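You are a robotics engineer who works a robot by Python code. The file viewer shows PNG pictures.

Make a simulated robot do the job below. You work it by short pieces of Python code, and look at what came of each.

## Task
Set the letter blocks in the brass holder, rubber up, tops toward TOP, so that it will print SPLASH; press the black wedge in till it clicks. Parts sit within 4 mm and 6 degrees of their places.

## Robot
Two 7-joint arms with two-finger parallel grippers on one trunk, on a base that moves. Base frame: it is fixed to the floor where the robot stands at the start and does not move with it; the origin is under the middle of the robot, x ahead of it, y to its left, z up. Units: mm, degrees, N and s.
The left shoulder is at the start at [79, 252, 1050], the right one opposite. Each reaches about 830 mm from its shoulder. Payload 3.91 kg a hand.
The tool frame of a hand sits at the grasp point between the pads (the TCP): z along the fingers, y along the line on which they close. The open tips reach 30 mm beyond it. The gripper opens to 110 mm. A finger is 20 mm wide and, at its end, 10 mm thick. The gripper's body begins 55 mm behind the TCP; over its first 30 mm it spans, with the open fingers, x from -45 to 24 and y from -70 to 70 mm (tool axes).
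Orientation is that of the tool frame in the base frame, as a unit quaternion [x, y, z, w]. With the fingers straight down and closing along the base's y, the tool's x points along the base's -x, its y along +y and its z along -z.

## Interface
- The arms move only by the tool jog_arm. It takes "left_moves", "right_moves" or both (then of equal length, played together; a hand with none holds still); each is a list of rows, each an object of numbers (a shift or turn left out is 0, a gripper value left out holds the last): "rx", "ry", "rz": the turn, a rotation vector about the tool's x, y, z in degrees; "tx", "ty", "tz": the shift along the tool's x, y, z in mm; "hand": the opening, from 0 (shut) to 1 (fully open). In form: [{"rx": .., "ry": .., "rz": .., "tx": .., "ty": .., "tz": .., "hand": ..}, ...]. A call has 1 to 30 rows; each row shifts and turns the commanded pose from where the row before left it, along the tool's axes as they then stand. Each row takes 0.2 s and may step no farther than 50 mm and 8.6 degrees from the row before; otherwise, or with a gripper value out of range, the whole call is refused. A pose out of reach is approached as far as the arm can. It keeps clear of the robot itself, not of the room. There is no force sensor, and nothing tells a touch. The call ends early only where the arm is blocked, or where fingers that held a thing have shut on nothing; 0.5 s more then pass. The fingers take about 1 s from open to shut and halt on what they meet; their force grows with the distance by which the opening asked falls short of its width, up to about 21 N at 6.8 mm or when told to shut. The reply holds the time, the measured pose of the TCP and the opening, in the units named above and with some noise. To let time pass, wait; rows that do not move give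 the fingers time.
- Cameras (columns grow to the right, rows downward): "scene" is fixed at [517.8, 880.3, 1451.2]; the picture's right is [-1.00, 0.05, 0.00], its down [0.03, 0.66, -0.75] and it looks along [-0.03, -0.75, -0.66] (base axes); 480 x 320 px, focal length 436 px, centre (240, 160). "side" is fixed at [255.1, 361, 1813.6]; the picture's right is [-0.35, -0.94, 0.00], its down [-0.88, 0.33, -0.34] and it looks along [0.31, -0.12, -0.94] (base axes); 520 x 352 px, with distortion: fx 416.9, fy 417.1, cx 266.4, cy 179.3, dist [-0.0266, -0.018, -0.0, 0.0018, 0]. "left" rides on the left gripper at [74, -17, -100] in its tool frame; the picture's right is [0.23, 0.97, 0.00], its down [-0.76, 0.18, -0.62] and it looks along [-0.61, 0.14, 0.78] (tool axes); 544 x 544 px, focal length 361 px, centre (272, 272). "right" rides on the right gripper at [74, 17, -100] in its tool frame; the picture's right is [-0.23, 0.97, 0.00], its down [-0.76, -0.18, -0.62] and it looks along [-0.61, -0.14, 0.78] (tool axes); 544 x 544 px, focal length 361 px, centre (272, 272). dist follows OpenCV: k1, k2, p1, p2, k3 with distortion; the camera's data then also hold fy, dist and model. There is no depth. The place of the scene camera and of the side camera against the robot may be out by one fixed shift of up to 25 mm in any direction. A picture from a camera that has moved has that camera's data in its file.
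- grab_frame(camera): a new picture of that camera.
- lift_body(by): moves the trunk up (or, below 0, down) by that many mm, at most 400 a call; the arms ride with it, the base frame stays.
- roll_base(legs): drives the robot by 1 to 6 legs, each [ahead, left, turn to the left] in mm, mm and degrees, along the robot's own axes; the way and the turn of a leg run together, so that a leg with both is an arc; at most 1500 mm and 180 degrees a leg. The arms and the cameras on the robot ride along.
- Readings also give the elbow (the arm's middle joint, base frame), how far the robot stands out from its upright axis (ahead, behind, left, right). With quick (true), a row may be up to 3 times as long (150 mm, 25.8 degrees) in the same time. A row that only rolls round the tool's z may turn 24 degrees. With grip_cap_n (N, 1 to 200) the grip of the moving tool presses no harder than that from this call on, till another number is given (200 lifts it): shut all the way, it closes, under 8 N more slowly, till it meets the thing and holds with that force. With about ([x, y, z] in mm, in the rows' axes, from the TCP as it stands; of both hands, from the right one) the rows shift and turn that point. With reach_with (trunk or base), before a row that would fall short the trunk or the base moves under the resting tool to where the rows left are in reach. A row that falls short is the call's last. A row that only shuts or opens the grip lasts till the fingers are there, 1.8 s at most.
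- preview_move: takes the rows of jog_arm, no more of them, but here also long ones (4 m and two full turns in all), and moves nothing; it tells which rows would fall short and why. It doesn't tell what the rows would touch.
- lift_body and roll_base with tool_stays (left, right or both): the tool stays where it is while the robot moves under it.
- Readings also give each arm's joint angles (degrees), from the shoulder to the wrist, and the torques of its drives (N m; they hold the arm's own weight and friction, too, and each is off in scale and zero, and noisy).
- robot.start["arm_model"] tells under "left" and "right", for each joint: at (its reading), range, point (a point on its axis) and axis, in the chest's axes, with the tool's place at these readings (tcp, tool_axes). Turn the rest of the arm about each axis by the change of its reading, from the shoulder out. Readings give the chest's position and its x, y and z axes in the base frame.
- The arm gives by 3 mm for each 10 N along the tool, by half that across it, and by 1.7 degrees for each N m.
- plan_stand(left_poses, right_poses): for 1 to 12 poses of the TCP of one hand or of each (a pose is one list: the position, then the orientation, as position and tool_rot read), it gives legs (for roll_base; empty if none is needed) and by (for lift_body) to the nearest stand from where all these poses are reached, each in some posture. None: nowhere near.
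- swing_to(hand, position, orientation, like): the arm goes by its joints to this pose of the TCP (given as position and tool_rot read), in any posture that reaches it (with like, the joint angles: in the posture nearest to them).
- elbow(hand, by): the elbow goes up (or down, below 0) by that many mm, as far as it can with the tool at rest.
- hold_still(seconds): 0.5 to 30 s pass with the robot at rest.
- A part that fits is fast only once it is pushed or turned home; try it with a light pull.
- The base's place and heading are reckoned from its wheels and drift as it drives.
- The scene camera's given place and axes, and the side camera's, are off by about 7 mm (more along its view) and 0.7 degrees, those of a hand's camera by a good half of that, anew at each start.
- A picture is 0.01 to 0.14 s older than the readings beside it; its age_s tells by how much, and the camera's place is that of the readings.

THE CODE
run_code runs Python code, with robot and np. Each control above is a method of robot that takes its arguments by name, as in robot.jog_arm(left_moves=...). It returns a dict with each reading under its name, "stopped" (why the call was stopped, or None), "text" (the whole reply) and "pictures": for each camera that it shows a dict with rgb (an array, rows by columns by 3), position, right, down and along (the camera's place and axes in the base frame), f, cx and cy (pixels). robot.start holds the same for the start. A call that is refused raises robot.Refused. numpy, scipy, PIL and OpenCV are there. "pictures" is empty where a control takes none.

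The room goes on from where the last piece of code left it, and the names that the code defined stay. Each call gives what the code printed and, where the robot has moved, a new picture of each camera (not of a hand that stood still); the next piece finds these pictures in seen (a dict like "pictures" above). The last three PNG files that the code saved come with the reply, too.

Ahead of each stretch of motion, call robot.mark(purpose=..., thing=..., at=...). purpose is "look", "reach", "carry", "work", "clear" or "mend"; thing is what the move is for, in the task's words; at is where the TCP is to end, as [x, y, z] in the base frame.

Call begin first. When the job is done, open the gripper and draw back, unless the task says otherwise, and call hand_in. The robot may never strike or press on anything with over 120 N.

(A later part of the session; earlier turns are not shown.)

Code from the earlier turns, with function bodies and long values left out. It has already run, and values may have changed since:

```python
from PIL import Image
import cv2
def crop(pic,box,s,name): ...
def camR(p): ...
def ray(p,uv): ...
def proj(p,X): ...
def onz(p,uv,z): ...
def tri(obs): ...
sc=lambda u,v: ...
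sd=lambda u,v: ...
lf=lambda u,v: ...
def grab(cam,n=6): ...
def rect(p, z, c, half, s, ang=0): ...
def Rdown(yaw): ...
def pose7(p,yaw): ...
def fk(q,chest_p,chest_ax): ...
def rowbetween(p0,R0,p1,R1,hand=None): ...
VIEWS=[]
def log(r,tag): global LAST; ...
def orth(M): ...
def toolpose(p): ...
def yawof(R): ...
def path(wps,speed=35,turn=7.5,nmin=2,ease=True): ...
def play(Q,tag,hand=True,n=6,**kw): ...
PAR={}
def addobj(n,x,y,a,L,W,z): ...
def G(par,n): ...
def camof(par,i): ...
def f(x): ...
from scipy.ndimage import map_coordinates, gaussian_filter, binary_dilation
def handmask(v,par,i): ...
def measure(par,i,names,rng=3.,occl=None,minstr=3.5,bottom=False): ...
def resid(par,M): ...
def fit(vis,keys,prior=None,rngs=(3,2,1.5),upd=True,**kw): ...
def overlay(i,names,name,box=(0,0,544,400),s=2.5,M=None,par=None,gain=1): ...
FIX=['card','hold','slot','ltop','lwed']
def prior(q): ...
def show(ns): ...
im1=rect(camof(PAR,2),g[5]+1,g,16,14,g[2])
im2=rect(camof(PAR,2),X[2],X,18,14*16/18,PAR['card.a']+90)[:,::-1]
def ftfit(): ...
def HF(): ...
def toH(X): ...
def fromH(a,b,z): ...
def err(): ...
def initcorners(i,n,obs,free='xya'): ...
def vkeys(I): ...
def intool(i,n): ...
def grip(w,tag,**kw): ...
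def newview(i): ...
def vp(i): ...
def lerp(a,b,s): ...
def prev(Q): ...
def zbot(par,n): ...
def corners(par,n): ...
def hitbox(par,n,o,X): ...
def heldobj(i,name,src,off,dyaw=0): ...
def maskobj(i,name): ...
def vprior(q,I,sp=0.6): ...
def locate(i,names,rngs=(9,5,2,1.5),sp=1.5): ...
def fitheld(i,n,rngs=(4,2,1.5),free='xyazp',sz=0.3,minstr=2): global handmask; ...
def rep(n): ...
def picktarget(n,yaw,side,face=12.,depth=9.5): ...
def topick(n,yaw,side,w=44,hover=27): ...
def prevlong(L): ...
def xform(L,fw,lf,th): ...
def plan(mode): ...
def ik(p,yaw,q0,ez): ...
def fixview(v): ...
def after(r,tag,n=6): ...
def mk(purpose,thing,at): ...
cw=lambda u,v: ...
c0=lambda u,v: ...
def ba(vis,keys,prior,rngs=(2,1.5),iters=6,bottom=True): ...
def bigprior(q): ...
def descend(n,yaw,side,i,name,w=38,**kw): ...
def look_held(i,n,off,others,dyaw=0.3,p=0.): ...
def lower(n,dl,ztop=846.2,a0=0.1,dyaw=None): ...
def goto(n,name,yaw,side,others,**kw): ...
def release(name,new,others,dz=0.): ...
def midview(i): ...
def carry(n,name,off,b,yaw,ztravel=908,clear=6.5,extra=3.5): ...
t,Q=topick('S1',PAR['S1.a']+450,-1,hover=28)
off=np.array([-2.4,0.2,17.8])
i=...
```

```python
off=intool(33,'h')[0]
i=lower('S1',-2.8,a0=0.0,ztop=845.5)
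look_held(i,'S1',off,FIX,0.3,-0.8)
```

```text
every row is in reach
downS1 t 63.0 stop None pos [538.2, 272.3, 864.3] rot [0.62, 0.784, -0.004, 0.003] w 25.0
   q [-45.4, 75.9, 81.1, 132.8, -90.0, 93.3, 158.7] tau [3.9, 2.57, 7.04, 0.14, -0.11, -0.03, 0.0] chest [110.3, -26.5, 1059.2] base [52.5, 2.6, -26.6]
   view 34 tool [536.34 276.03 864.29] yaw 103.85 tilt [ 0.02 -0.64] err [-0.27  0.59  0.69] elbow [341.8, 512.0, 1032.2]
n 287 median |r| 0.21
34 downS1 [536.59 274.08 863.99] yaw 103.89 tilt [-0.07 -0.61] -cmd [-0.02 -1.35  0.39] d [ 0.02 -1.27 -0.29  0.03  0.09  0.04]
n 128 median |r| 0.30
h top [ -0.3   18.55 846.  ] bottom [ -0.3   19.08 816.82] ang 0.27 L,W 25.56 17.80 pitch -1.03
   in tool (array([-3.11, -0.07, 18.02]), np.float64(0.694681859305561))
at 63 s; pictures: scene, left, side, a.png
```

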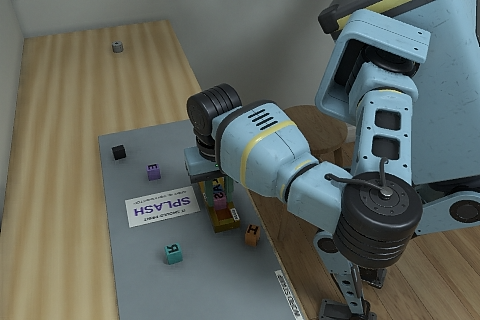

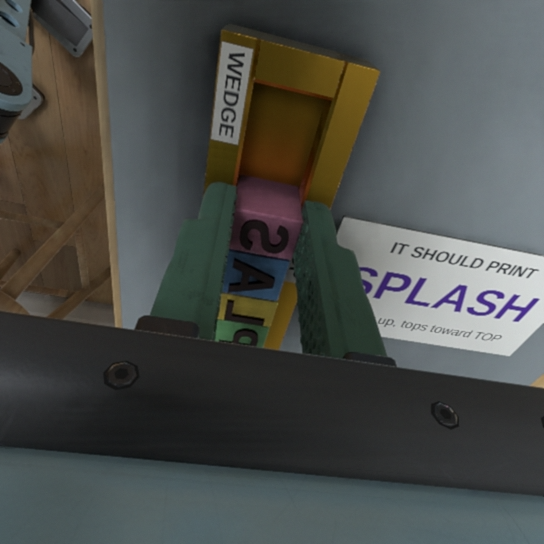

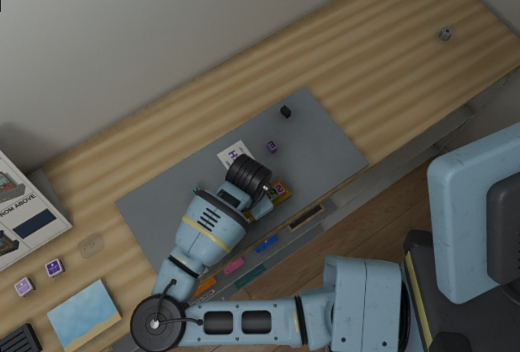

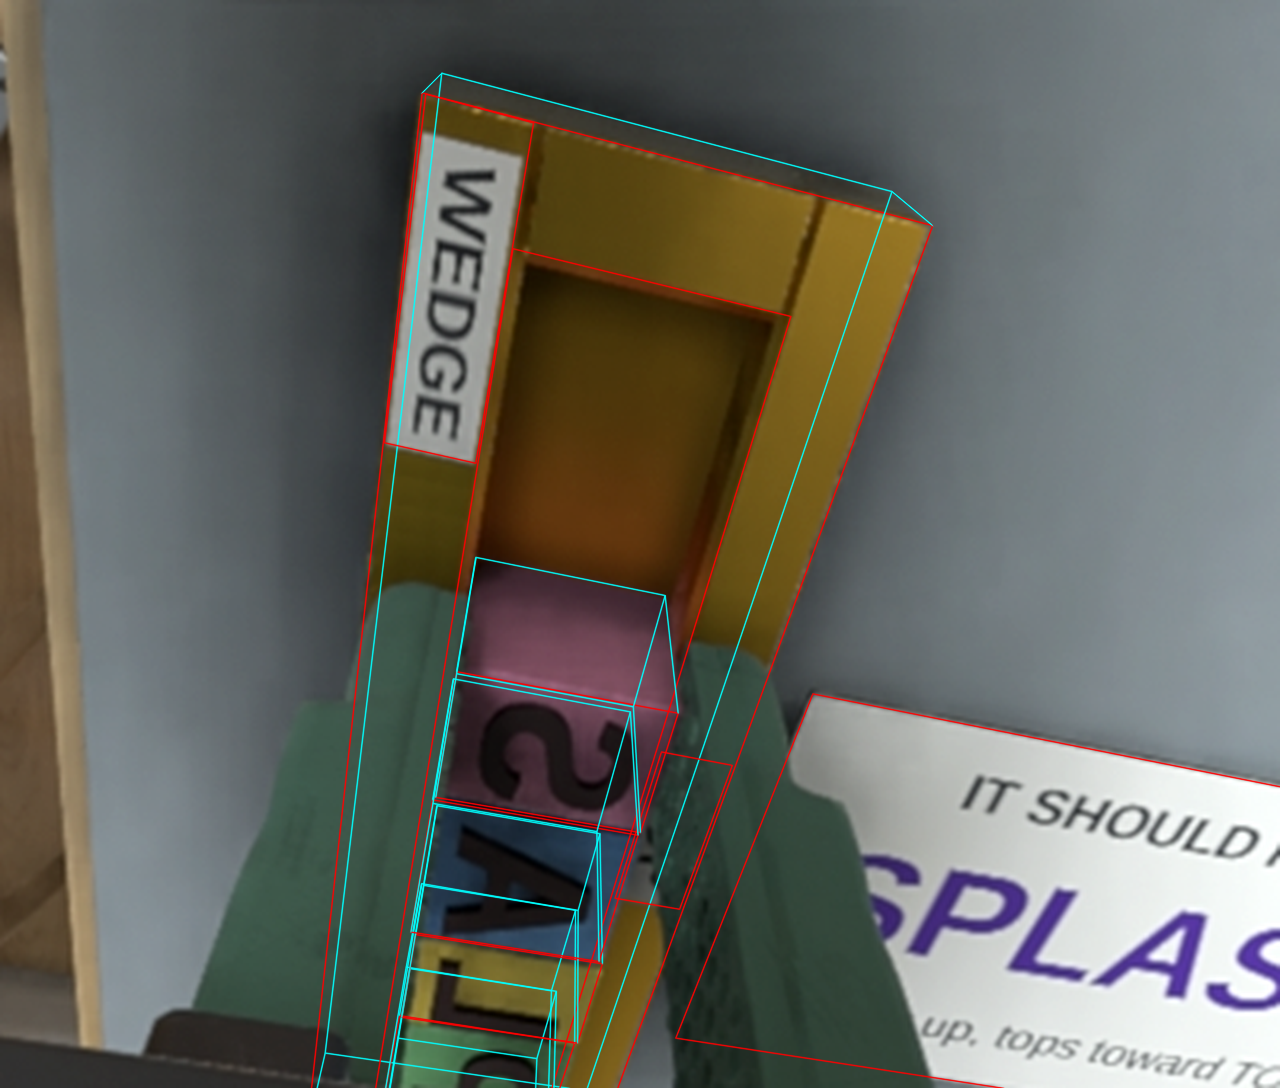

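```python
release('second letter block S','s2',FIX)
t,Q=topick('H',PAR['H.a']+270,0,hover=26)
if prev(Q):
    mk('reach','letter block H',t); play(Q,'hoverH',n=12); i=len(VIEWS)-1
    midview(i); locate(i,FIX+['H'],sp=0.8); fit({i:['H']},['H.'+k for k in 'xyaW'],rngs=(3,2,1.5),bottom=True,minstr=2); show(['H'])
    overlay(i,['H']+FIX,'a.png')
    g=G(PAR,'H'); imh=rect(camof(PAR,i),g[5]+1.5,g,16,25,g[2]); Image.fromarray(imh).save('c.png')
```

```text
rels2 t 63.6 stop None pos [537.8, 272.2, 863.1] rot [0.62, 0.784, -0.001, 0.0] w 37.0
   q [-45.5, 76.1, 81.0, 132.9, -90.5, 93.4, 159.2] tau [3.91, 2.69, 7.55, 0.27, -0.06, 0.03, -0.08] chest [110.3, -26.4, 1059.2] base [52.5, 2.6, -26.6]
   view 35 tool [536.39 275.35 862.7 ] yaw 103.96 tilt [-0.06 -0.19] err [-0.21 -0.09 -0.9 ] elbow [342.8, 509.1, 1032.0]
n 292 median |r| 0.21
35 rels2 [536.5  273.89 863.02] yaw 103.94 tilt [-0.09 -0.16] -cmd [-0.1  -1.54 -0.57] d [-0.58 -0.21  0.73  0.03  0.04 -0.02]
n 135 median |r| 0.29
s2 top [ -0.03  19.08 846.2 ] bottom [ -0.03  19.08 817.  ] ang 0.00 L,W 25.56 17.80 pitch 0.00
every row is in reach
hoverH t 68.5 stop None pos [480.1, 352.7, 884.3] rot [0.981, -0.194, 0.001, 0.004] w 44.1
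   q [-41.5, 56.1, 86.6, 136.6, -88.7, 102.7, 17.3] tau [-0.56, 3.32, 7.22, 0.34, -0.05, 0.01, -0.09] chest [110.2, -26.4, 1060.8] base [52.5, 2.6, -26.6]
   view 36 tool [477.57 356.3  884.22] yaw 338.21 tilt [-0.08 -0.27] err [ 0.69 -1.01 -0.58] elbow [234.2, 523.2, 1006.4]
n 253 median |r| 0.32
36 hoverH [477.08 355.47 883.83] yaw 338.25 tilt [-0.09 -0.27] -cmd [ 0.2  -1.84 -0.98] d [-0.74 -0.51 -0.32 -0.01  0.02  0.04]
n 117 median |r| 0.29
mount [-4.01  3.11  3.18 -0.37 -0.01  0.2 ]
H [477.87 355.43  68.45  25.58  19.48 840.2 ]
at 68 s; pictures: scene, left, side, b.png, a.png, c.png
```

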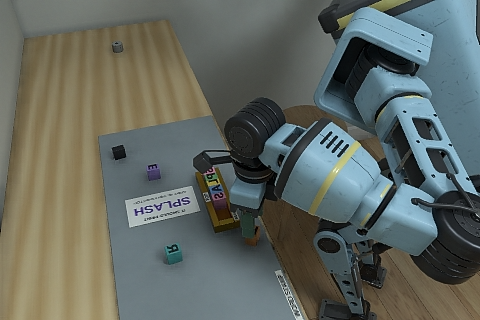

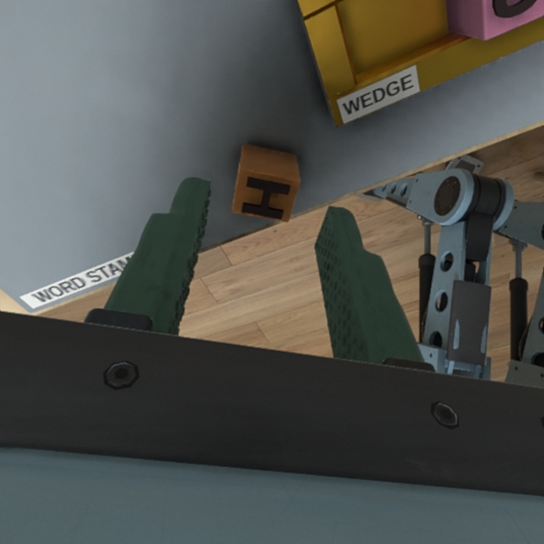

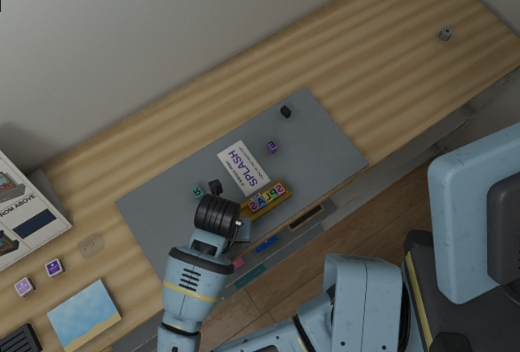

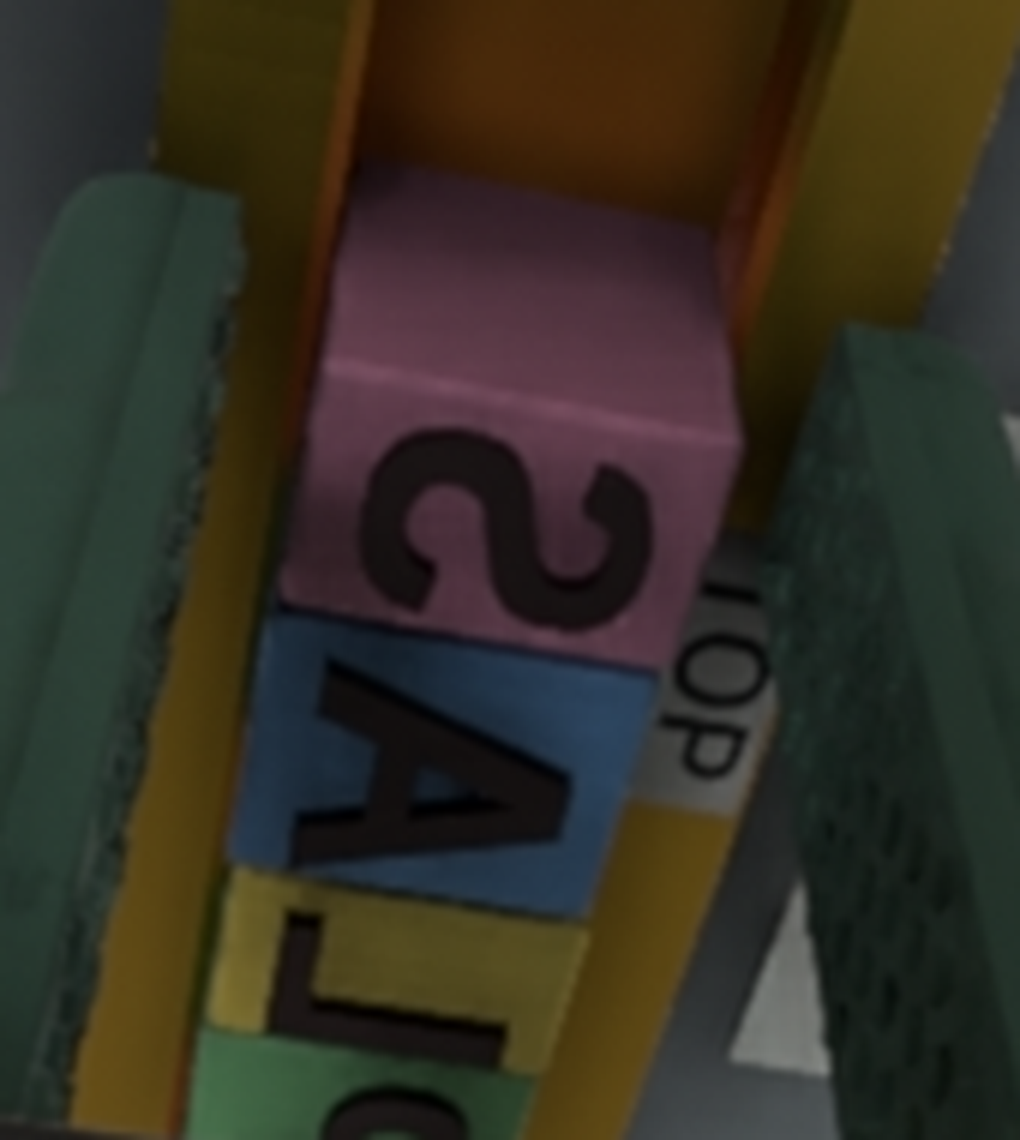

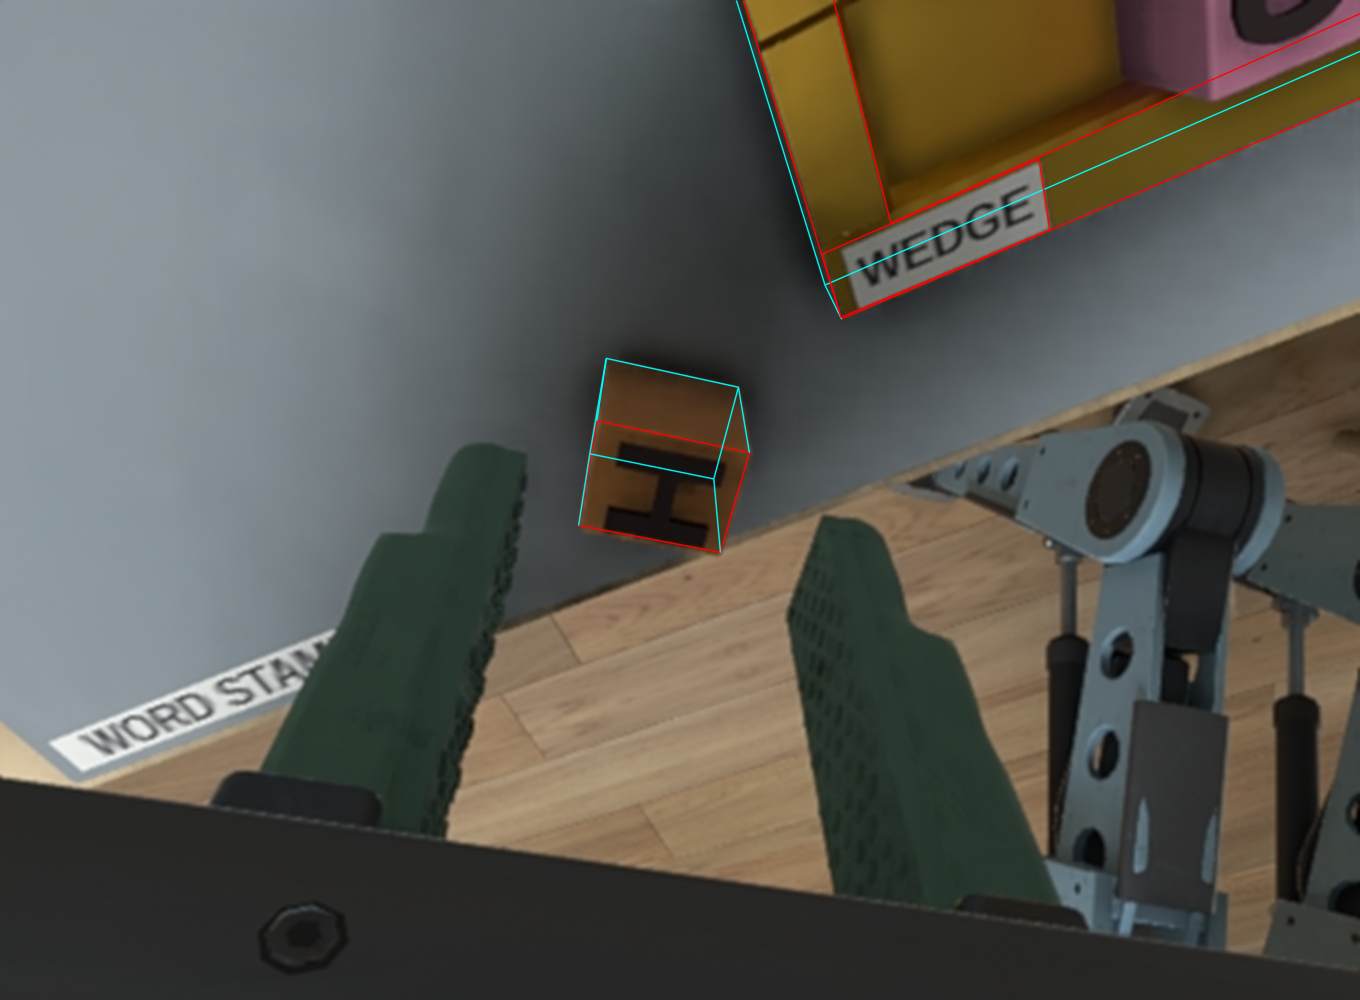

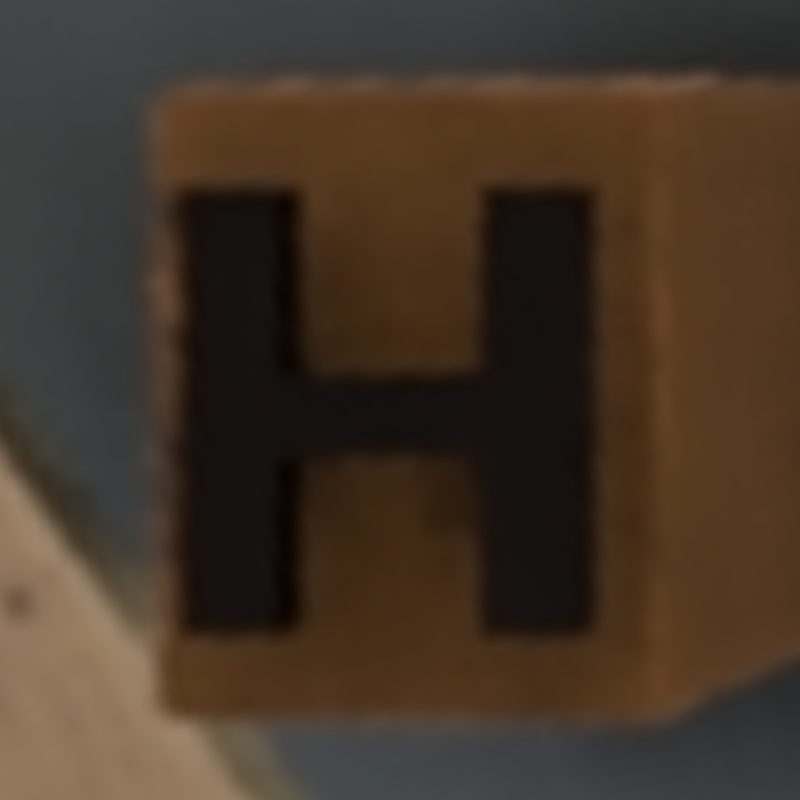

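```python
def edges1d(pr,s):
    g=np.gradient(gaussian_filter(pr,s)); return np.argmin(g),np.argmax(g)
a=imh[...,0].astype(float)
e1=edges1d(a[130:690,205:265].mean(1),4); e2=edges1d(a[130:690,505:570].mean(1),4); e3=edges1d(a[130:690,340:445].mean(1),4)
print('block: stems',e1,e2,'bar',e3,'bar offset (down +) %.1f%%'%(100*(np.mean(e3)-np.mean([e1,e2]))/(e1[1]-e1[0])))
cam=camof(PAR,12); X=onz(cam,(68,141),PAR['card.z']); imc=rect(cam,X[2],X,16,25,PAR['card.a']+90); Image.fromarray(imc).save('a.png')
a=imc[...,1].astype(float); col=gaussian_filter(a[200:300,150:650].mean(0),5); l=150+np.argmin(col[:250]); r_=400+np.argmin(col[250:]); m=(l+r_)//2
e1=edges1d(a[50:750,l-10:l+10].mean(1),4); e2=edges1d(a[50:750,r_-10:r_+10].mean(1),4); e3=edges1d(a[50:750,m-40:m+40].mean(1),4)
print('card: stems',e1,e2,'bar',e3,'bar offset (down +) %.1f%%'%(100*(np.mean(e3)-np.mean([e1,e2]))/(e1[1]-e1[0])))
```

```text
block: stems (np.int64(57), np.int64(505)) (np.int64(57), np.int64(506)) bar (np.int64(244), np.int64(326)) bar offset (down +) 0.8%
card: stems (np.int64(127), np.int64(605)) (np.int64(127), np.int64(605)) bar (np.int64(318), np.int64(399)) bar offset (down +) -1.6%
at 68 s; pictures: a.png
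```

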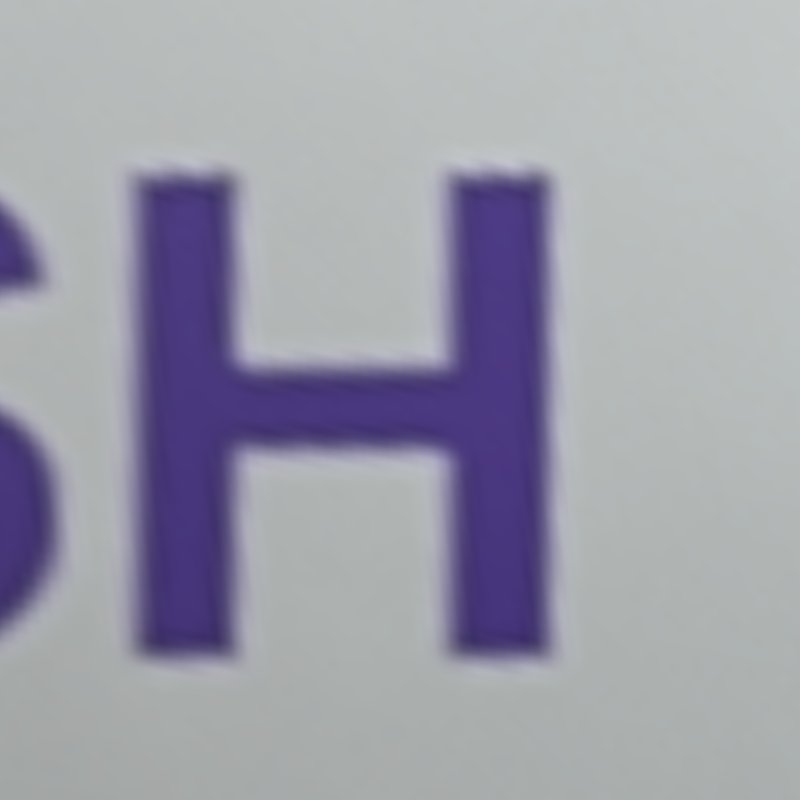

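```python
PAR.update({'H.x':477.2,'H.y':355.6,'H.W':20.86,'H.a':68.3})
i=descend('H',PAR['H.a']+270,-1,36,'letter block H',face=12.2)
midview(i); locate(i,['hold','slot','H'],rngs=(5,2,1.5),sp=0.8); print(intool(i,'H'))
overlay(i,['H','hold','slot'],'a.png',box=(90,50,490,350),s=3.2)
```

```text
atH t 69.4 stop None pos [480.8, 354.2, 859.8] rot [0.981, -0.195, 0.0, 0.003] w 38.0
   q [-42.1, 55.3, 81.5, 136.5, -92.7, 98.7, 16.3] tau [-0.88, 2.82, 7.59, 0.89, -0.09, -0.05, -0.05] chest [110.2, -26.3, 1060.8] base [52.5, 2.6, -26.6]
   view 37 tool [478.04 357.4  859.35] yaw 338.14 tilt [-0.12 -0.27] err [-0.67  0.44  0.36] elbow [229.2, 522.4, 1002.8]
n 189 median |r| 0.19
37 atH [478.75 356.57 859.72] yaw 338.17 tilt [-0.11 -0.26] -cmd [ 0.04 -0.39  0.73] d [ 0.68 -0.11  0.82  0.01 -0.01  0.03]
(array([-1.08,  1.38, 19.53]), np.float64(0.13104788619392593))
at 69 s; pictures: scene, left, side, a.png
```

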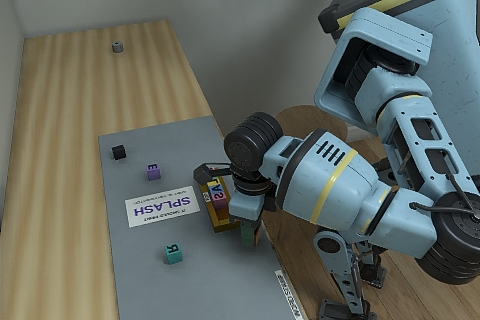

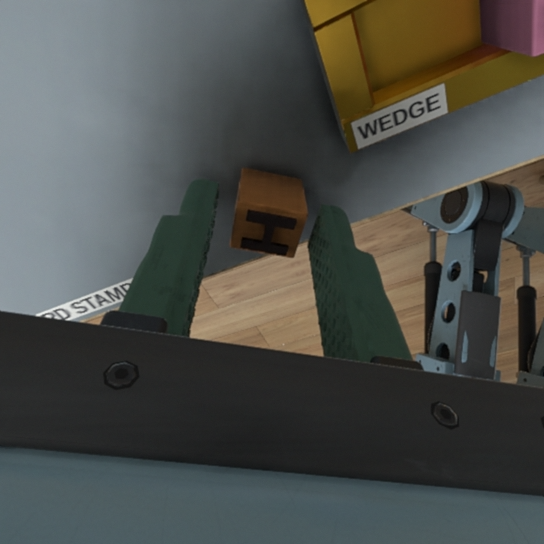

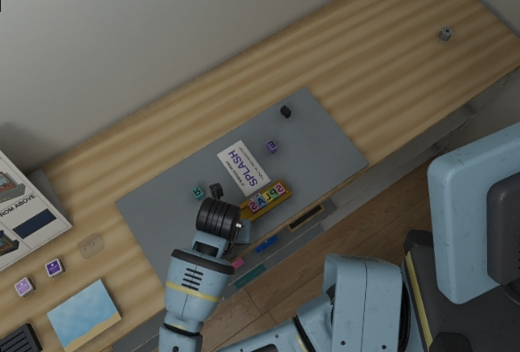

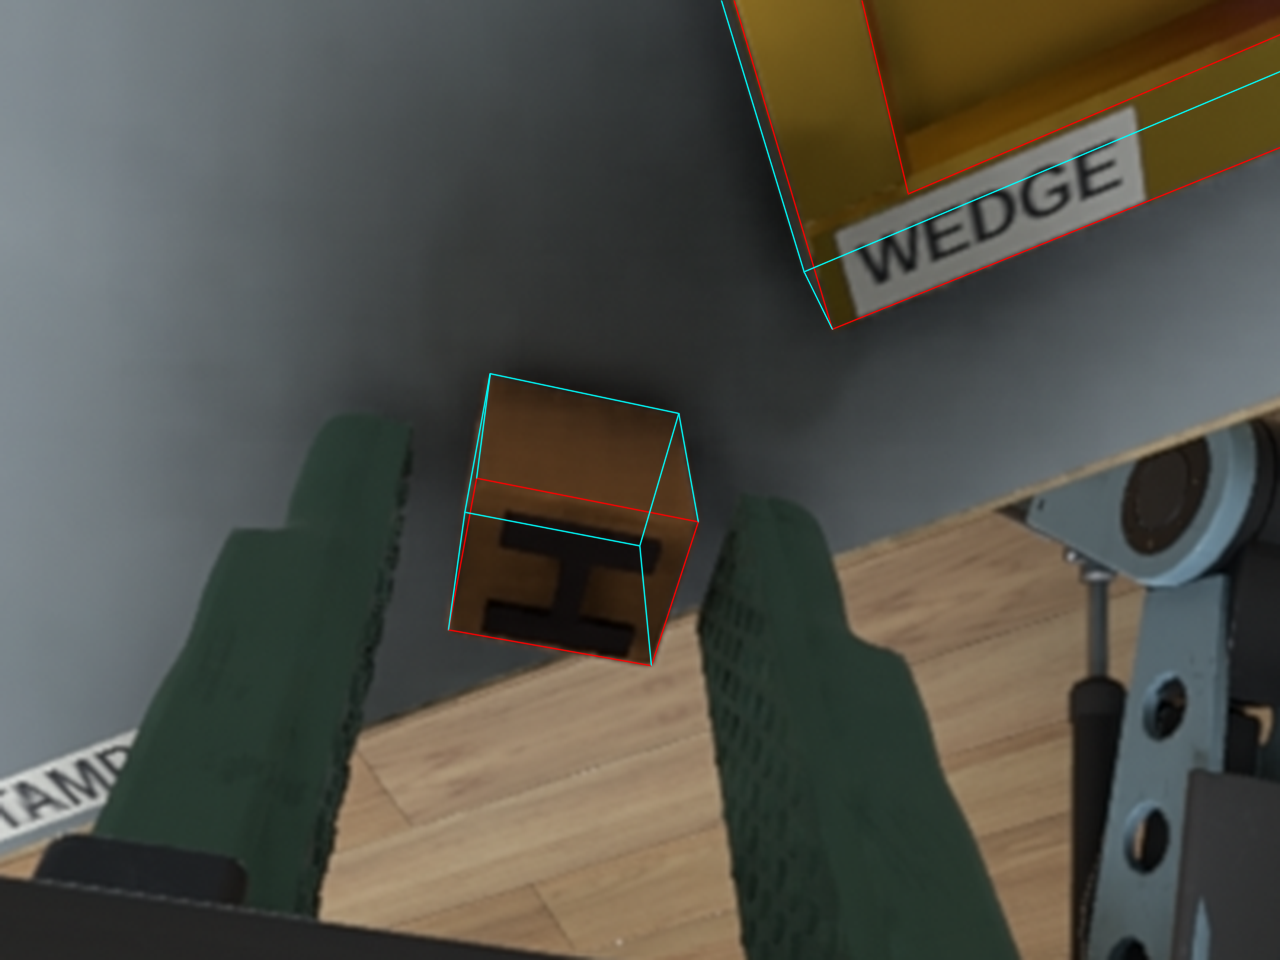

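```python
off=np.array([-1.4,0.2,19.5]); OFF=np.array([0.1,-1.6,-0.3])
v=grip(0,'gripH')
if 22<LAST['left_gripper_width']<28:
    HY=PAR['slot.a']+450-0.3
    i=carry('H','letter block H',off,38.2,HY,ztravel=904)
    if i: look_held(i,'H',off,['card','hold','slot','ltop'])
```

```text
gripH t 70.2 stop None pos [480.8, 354.2, 860.0] rot [0.981, -0.195, 0.0, 0.003] w 25.1
   q [-42.1, 55.3, 81.5, 136.5, -92.8, 98.7, 16.3] tau [-0.71, 3.39, 7.19, 0.67, -0.01, 0.01, -0.04] chest [110.2, -26.4, 1060.8] base [52.5, 2.6, -26.6]
   view 38 tool [478.02 357.41 859.58] yaw 338.13 tilt [-0.08 -0.26] err [-0.69  0.45  0.59] elbow [227.0, 521.0, 1005.1]
every row is in reach
overH t 75.6 stop None pos [535.2, 291.8, 884.7] rot [0.622, 0.783, -0.002, 0.002] w 25.1
   q [-45.8, 72.6, 86.1, 132.5, -87.7, 97.0, 155.1] tau [3.17, 2.33, 7.77, 0.03, -0.04, 0.12, -0.07] chest [110.2, -26.4, 1060.9] base [52.5, 2.6, -26.6]
   view 39 tool [532.26 295.66 885.2 ] yaw 103.69 tilt [ 0.12 -0.45] err [ 1.09 -0.61 -0.74] elbow [321.6, 513.2, 1034.5]
n 204 median |r| 0.08
39 overH [531.44 293.99 885.12] yaw 103.70 tilt [ 0.13 -0.45] -cmd [ 0.27 -2.28 -0.82] d [-0.15 -1.16 -0.58 -0.   -0.01  0.01]
n 124 median |r| 0.22
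h top [ -0.09  40.73 865.86] bottom [ -0.09  41.13 836.64] ang -0.30 L,W 25.58 20.86 pitch -0.79
   in tool (array([-1.51,  0.12, 19.27]), np.float64(0.3236957374854228))
at 76 s; pictures: scene, left, side, a.png
```

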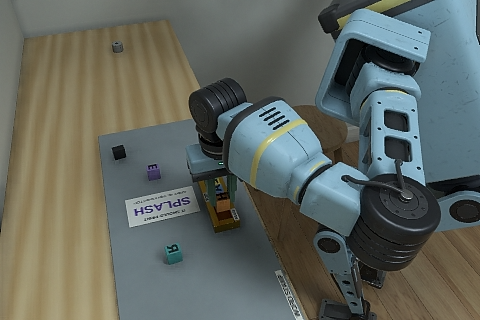

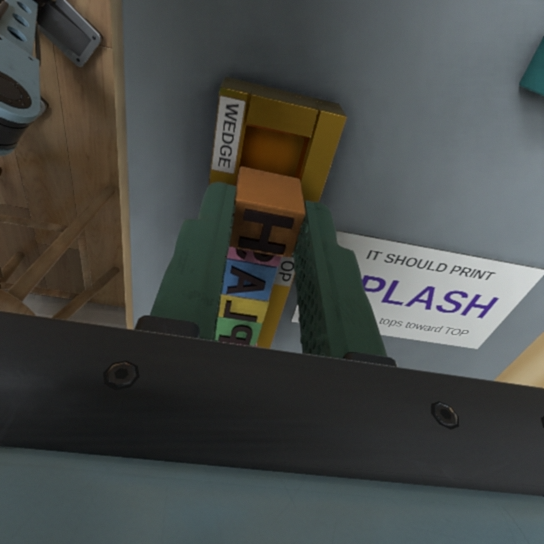

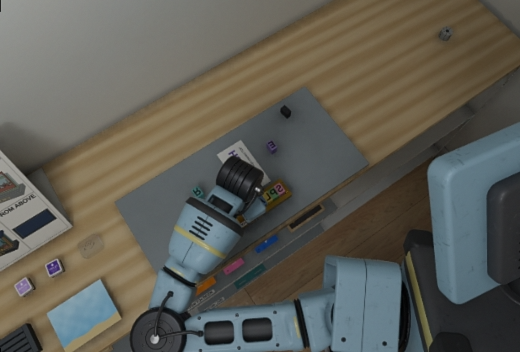

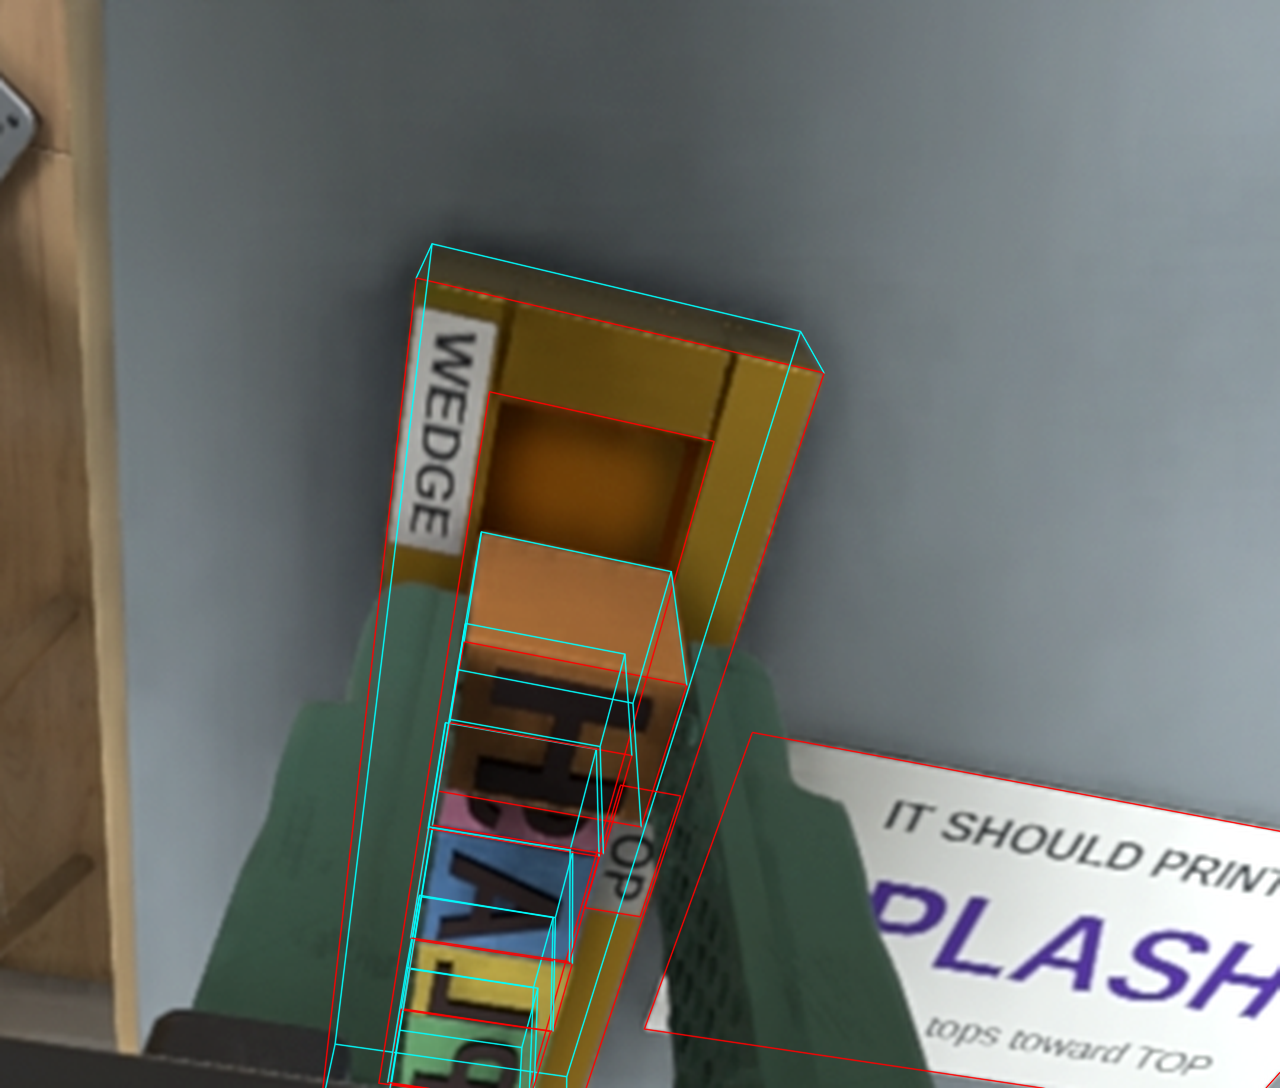

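```python
FIX2=['card','hold','slot','ltop']
off=intool(39,'h')[0]
i=lower('H',-3.0,a0=0.1,ztop=845.5)
look_held(i,'H',off,FIX2,0.3,-0.8)
```

```text
every row is in reach
downH t 77.2 stop None pos [534.3, 287.7, 864.6] rot [0.619, 0.786, -0.001, 0.003] w 25.1
   q [-46.8, 72.7, 82.9, 132.8, -90.3, 93.6, 155.9] tau [2.72, 2.46, 7.34, 0.08, 0.01, 0.04, -0.08] chest [110.2, -26.4, 1060.9] base [52.5, 2.6, -26.6]
   view 40 tool [532.02 291.87 865.43] yaw 104.18 tilt [ 0.28 -0.49] err [-0.08 -1.54 -0.15] elbow [321.6, 513.2, 1034.5]
n 177 median |r| 0.09
40 downH [531.66 291.36 865.48] yaw 104.19 tilt [ 0.23 -0.46] -cmd [-0.44 -2.05 -0.1 ] d [-0.32 -0.3  -0.77  0.03  0.05  0.01]
n 131 median |r| 0.34
h top [  0.12  37.84 846.  ] bottom [  0.1   38.35 816.78] ang 1.65 L,W 25.58 20.86 pitch -1.00
   in tool (array([-1.79,  0.72, 19.5 ]), np.float64(1.78492857505546))
at 77 s; pictures: scene, left, side, a.png
```

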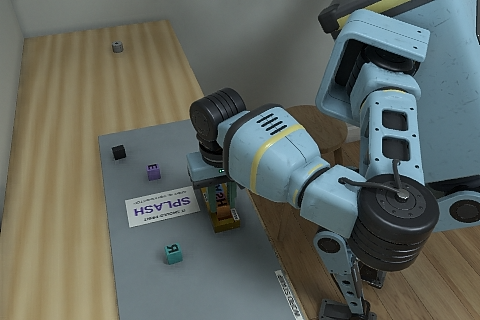

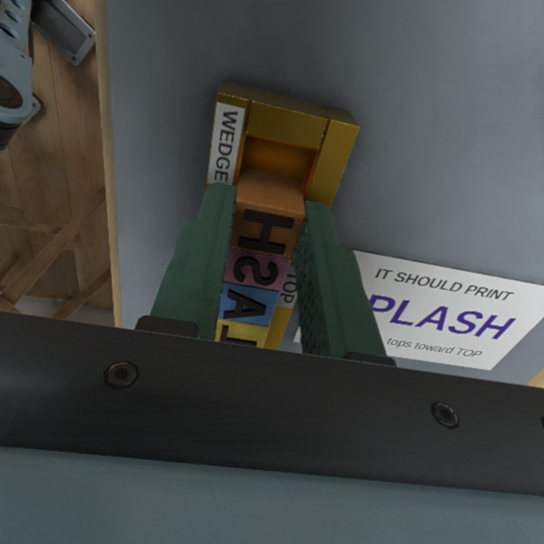

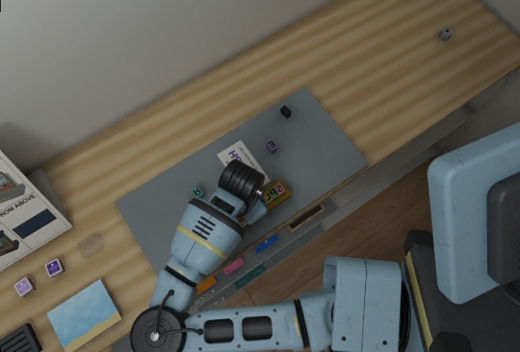

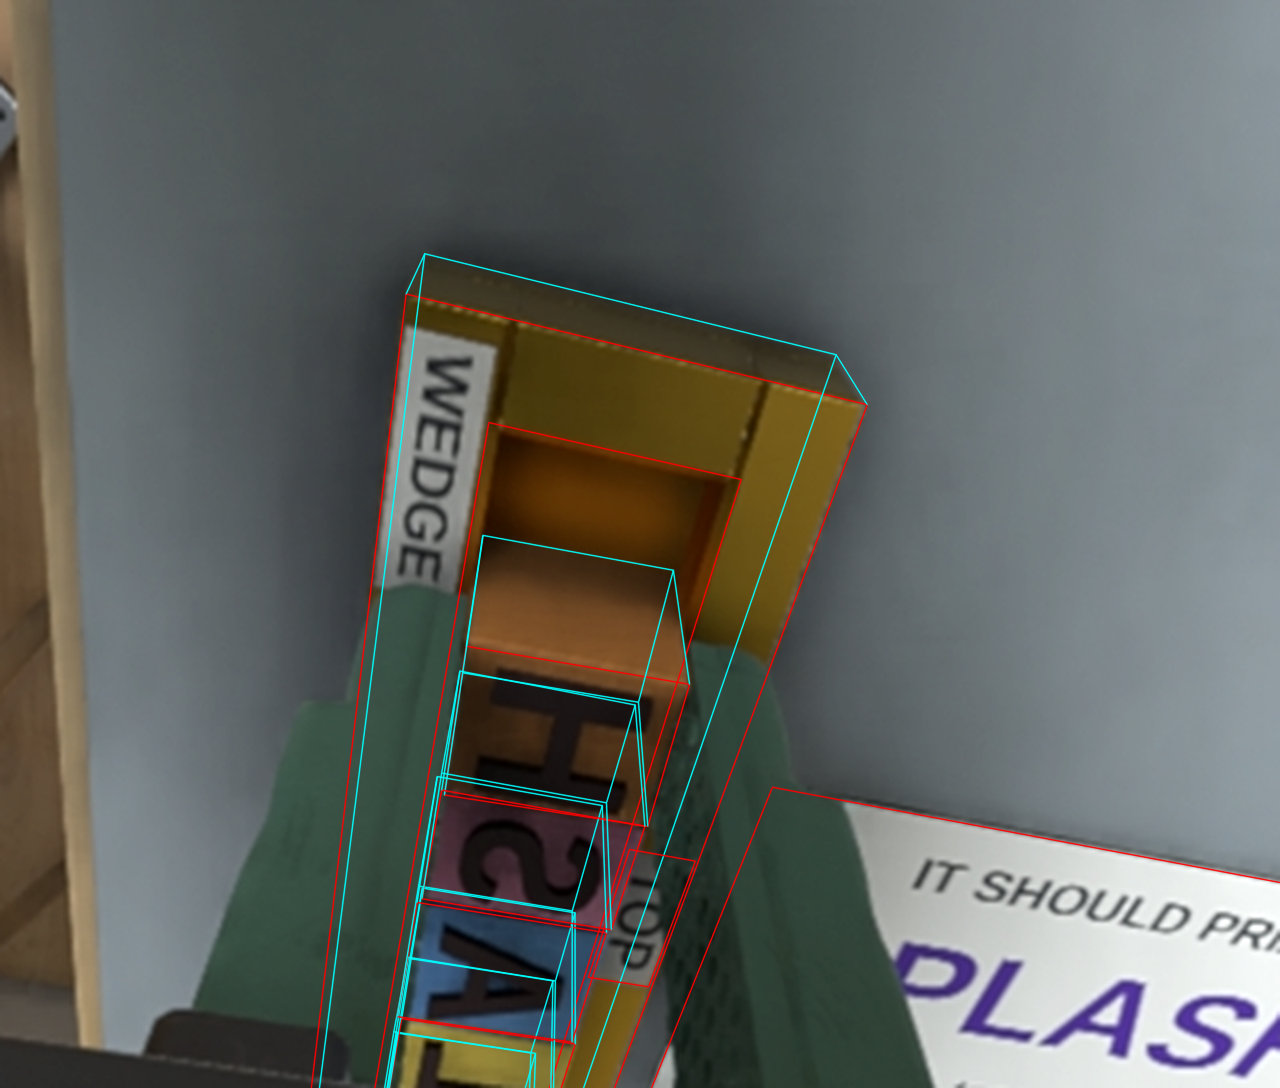

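```python
c12=lambda u,v:np.array([415+u/9,110+v/9]); C11,C12=camof(PAR,11),camof(PAR,12)
WT={}
for j,a,b in [(1,cw(862,552),c12(486,326)),(0,cw(806,722),c12(838,326)),(3,cw(378,762),c12(640,840)),(2,cw(418,598),c12(330,845)),(5,cw(652,252),c12(302,147)),(6,cw(243,292),c12(170,608))]:
    WT[j],e=tri([(C11,a),(C12,b)]); print(j,WT[j],e)
print('bottom FR',onz(C12,c12(525,138),WT[5][2]))
c=np.mean([WT[j] for j in range(4)],0); d=WT[0]+WT[1]-WT[2]-WT[3]
addobj('W',c[0],c[1],np.degrees(np.arctan2(d[1],d[0])),np.linalg.norm(d)/2,np.linalg.norm(WT[1]+WT[2]-WT[0]-WT[3])/2,c[2]); show(['W'])
release('letter block H','h1',FIX2)
t,Q=topick('W',PAR['W.a']+450,-1,hover=27)
if prev(Q):
    mk('reach','black wedge',t); play(Q,'hoverW',n=12); i=len(VIEWS)-1
    midview(i); overlay(i,['W','E'],'a.png',gain=1.6)
    s_=grab('side',8); Image.fromarray(rect(s_,848,(534,270),(100,45),7,14.3)).save('c.png')
```

```text
1 [769.17 112.29 837.61] [array([ 0.2, -0.4]), array([0.6, 0.5])]
0 [775.05  98.08 838.24] [array([ 0.1, -0.2]), array([0.3, 0.3])]
3 [751.53  88.43 838.5 ] [array([ 0. , -0.1]), array([0.1, 0.1])]
2 [745.59 102.4  838.11] [array([ 0. , -0.1]), array([0.1, 0.1])]
5 [769.8  110.47 811.42] [array([ 0.1, -0.3]), array([0.4, 0.3])]
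6 [746.49 100.78 811.19] [array([ 0.2, -0.4]), array([0.5, 0.4])]
bottom FR [774.39 100.34 811.42]
mount [-4.01  3.11  3.18 -0.37 -0.01  0.2 ]
W [760.33 100.3   22.53  25.5   15.29 838.11]
relh1 t 77.8 stop None pos [534.2, 287.7, 864.5] rot [0.619, 0.786, -0.001, 0.003] w 37.0
   q [-46.8, 72.7, 82.8, 132.8, -90.3, 93.6, 155.9] tau [3.39, 2.17, 7.69, 0.24, -0.03, 0.05, -0.04] chest [110.2, -26.4, 1060.9] base [52.5, 2.6, -26.6]
   view 41 tool [531.96 291.86 865.33] yaw 104.18 tilt [ 0.27 -0.5 ] err [-0.14 -1.54 -0.25] elbow [321.6, 513.2, 1034.5]
n 191 median |r| 0.10
41 relh1 [531.69 291.35 865.34] yaw 104.18 tilt [ 0.21 -0.48] -cmd [-0.4  -2.06 -0.24] d [-0.26 -0.31 -0.81  0.02  0.06  0.  ]
n 133 median |r| 0.31
h1 top [ -0.45  37.94 846.2 ] bottom [ -0.45  37.94 817.  ] ang -0.07 L,W 25.58 20.86 pitch 0.00
every row is in reach
hoverW t 81.4 stop None pos [760.1, 99.4, 885.4] rot [0.56, 0.829, -0.002, -0.001] w 44.2
   q [-47.8, 125.7, 79.8, 79.4, -84.0, 88.3, 163.0] tau [16.69, 1.05, 8.57, -0.4, -0.11, -0.06, -0.01] chest [110.1, -26.4, 1061.1] base [52.5, 2.6, -26.6]
   view 42 tool [759.28 105.88 885.07] yaw 112.49 tilt [-0.08 -0.19] err [0.88 0.02 1.36] elbow [539.9, 319.8, 1079.7]
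at 81 s; pictures: scene, left, side, b.png, a.png, c.png
```

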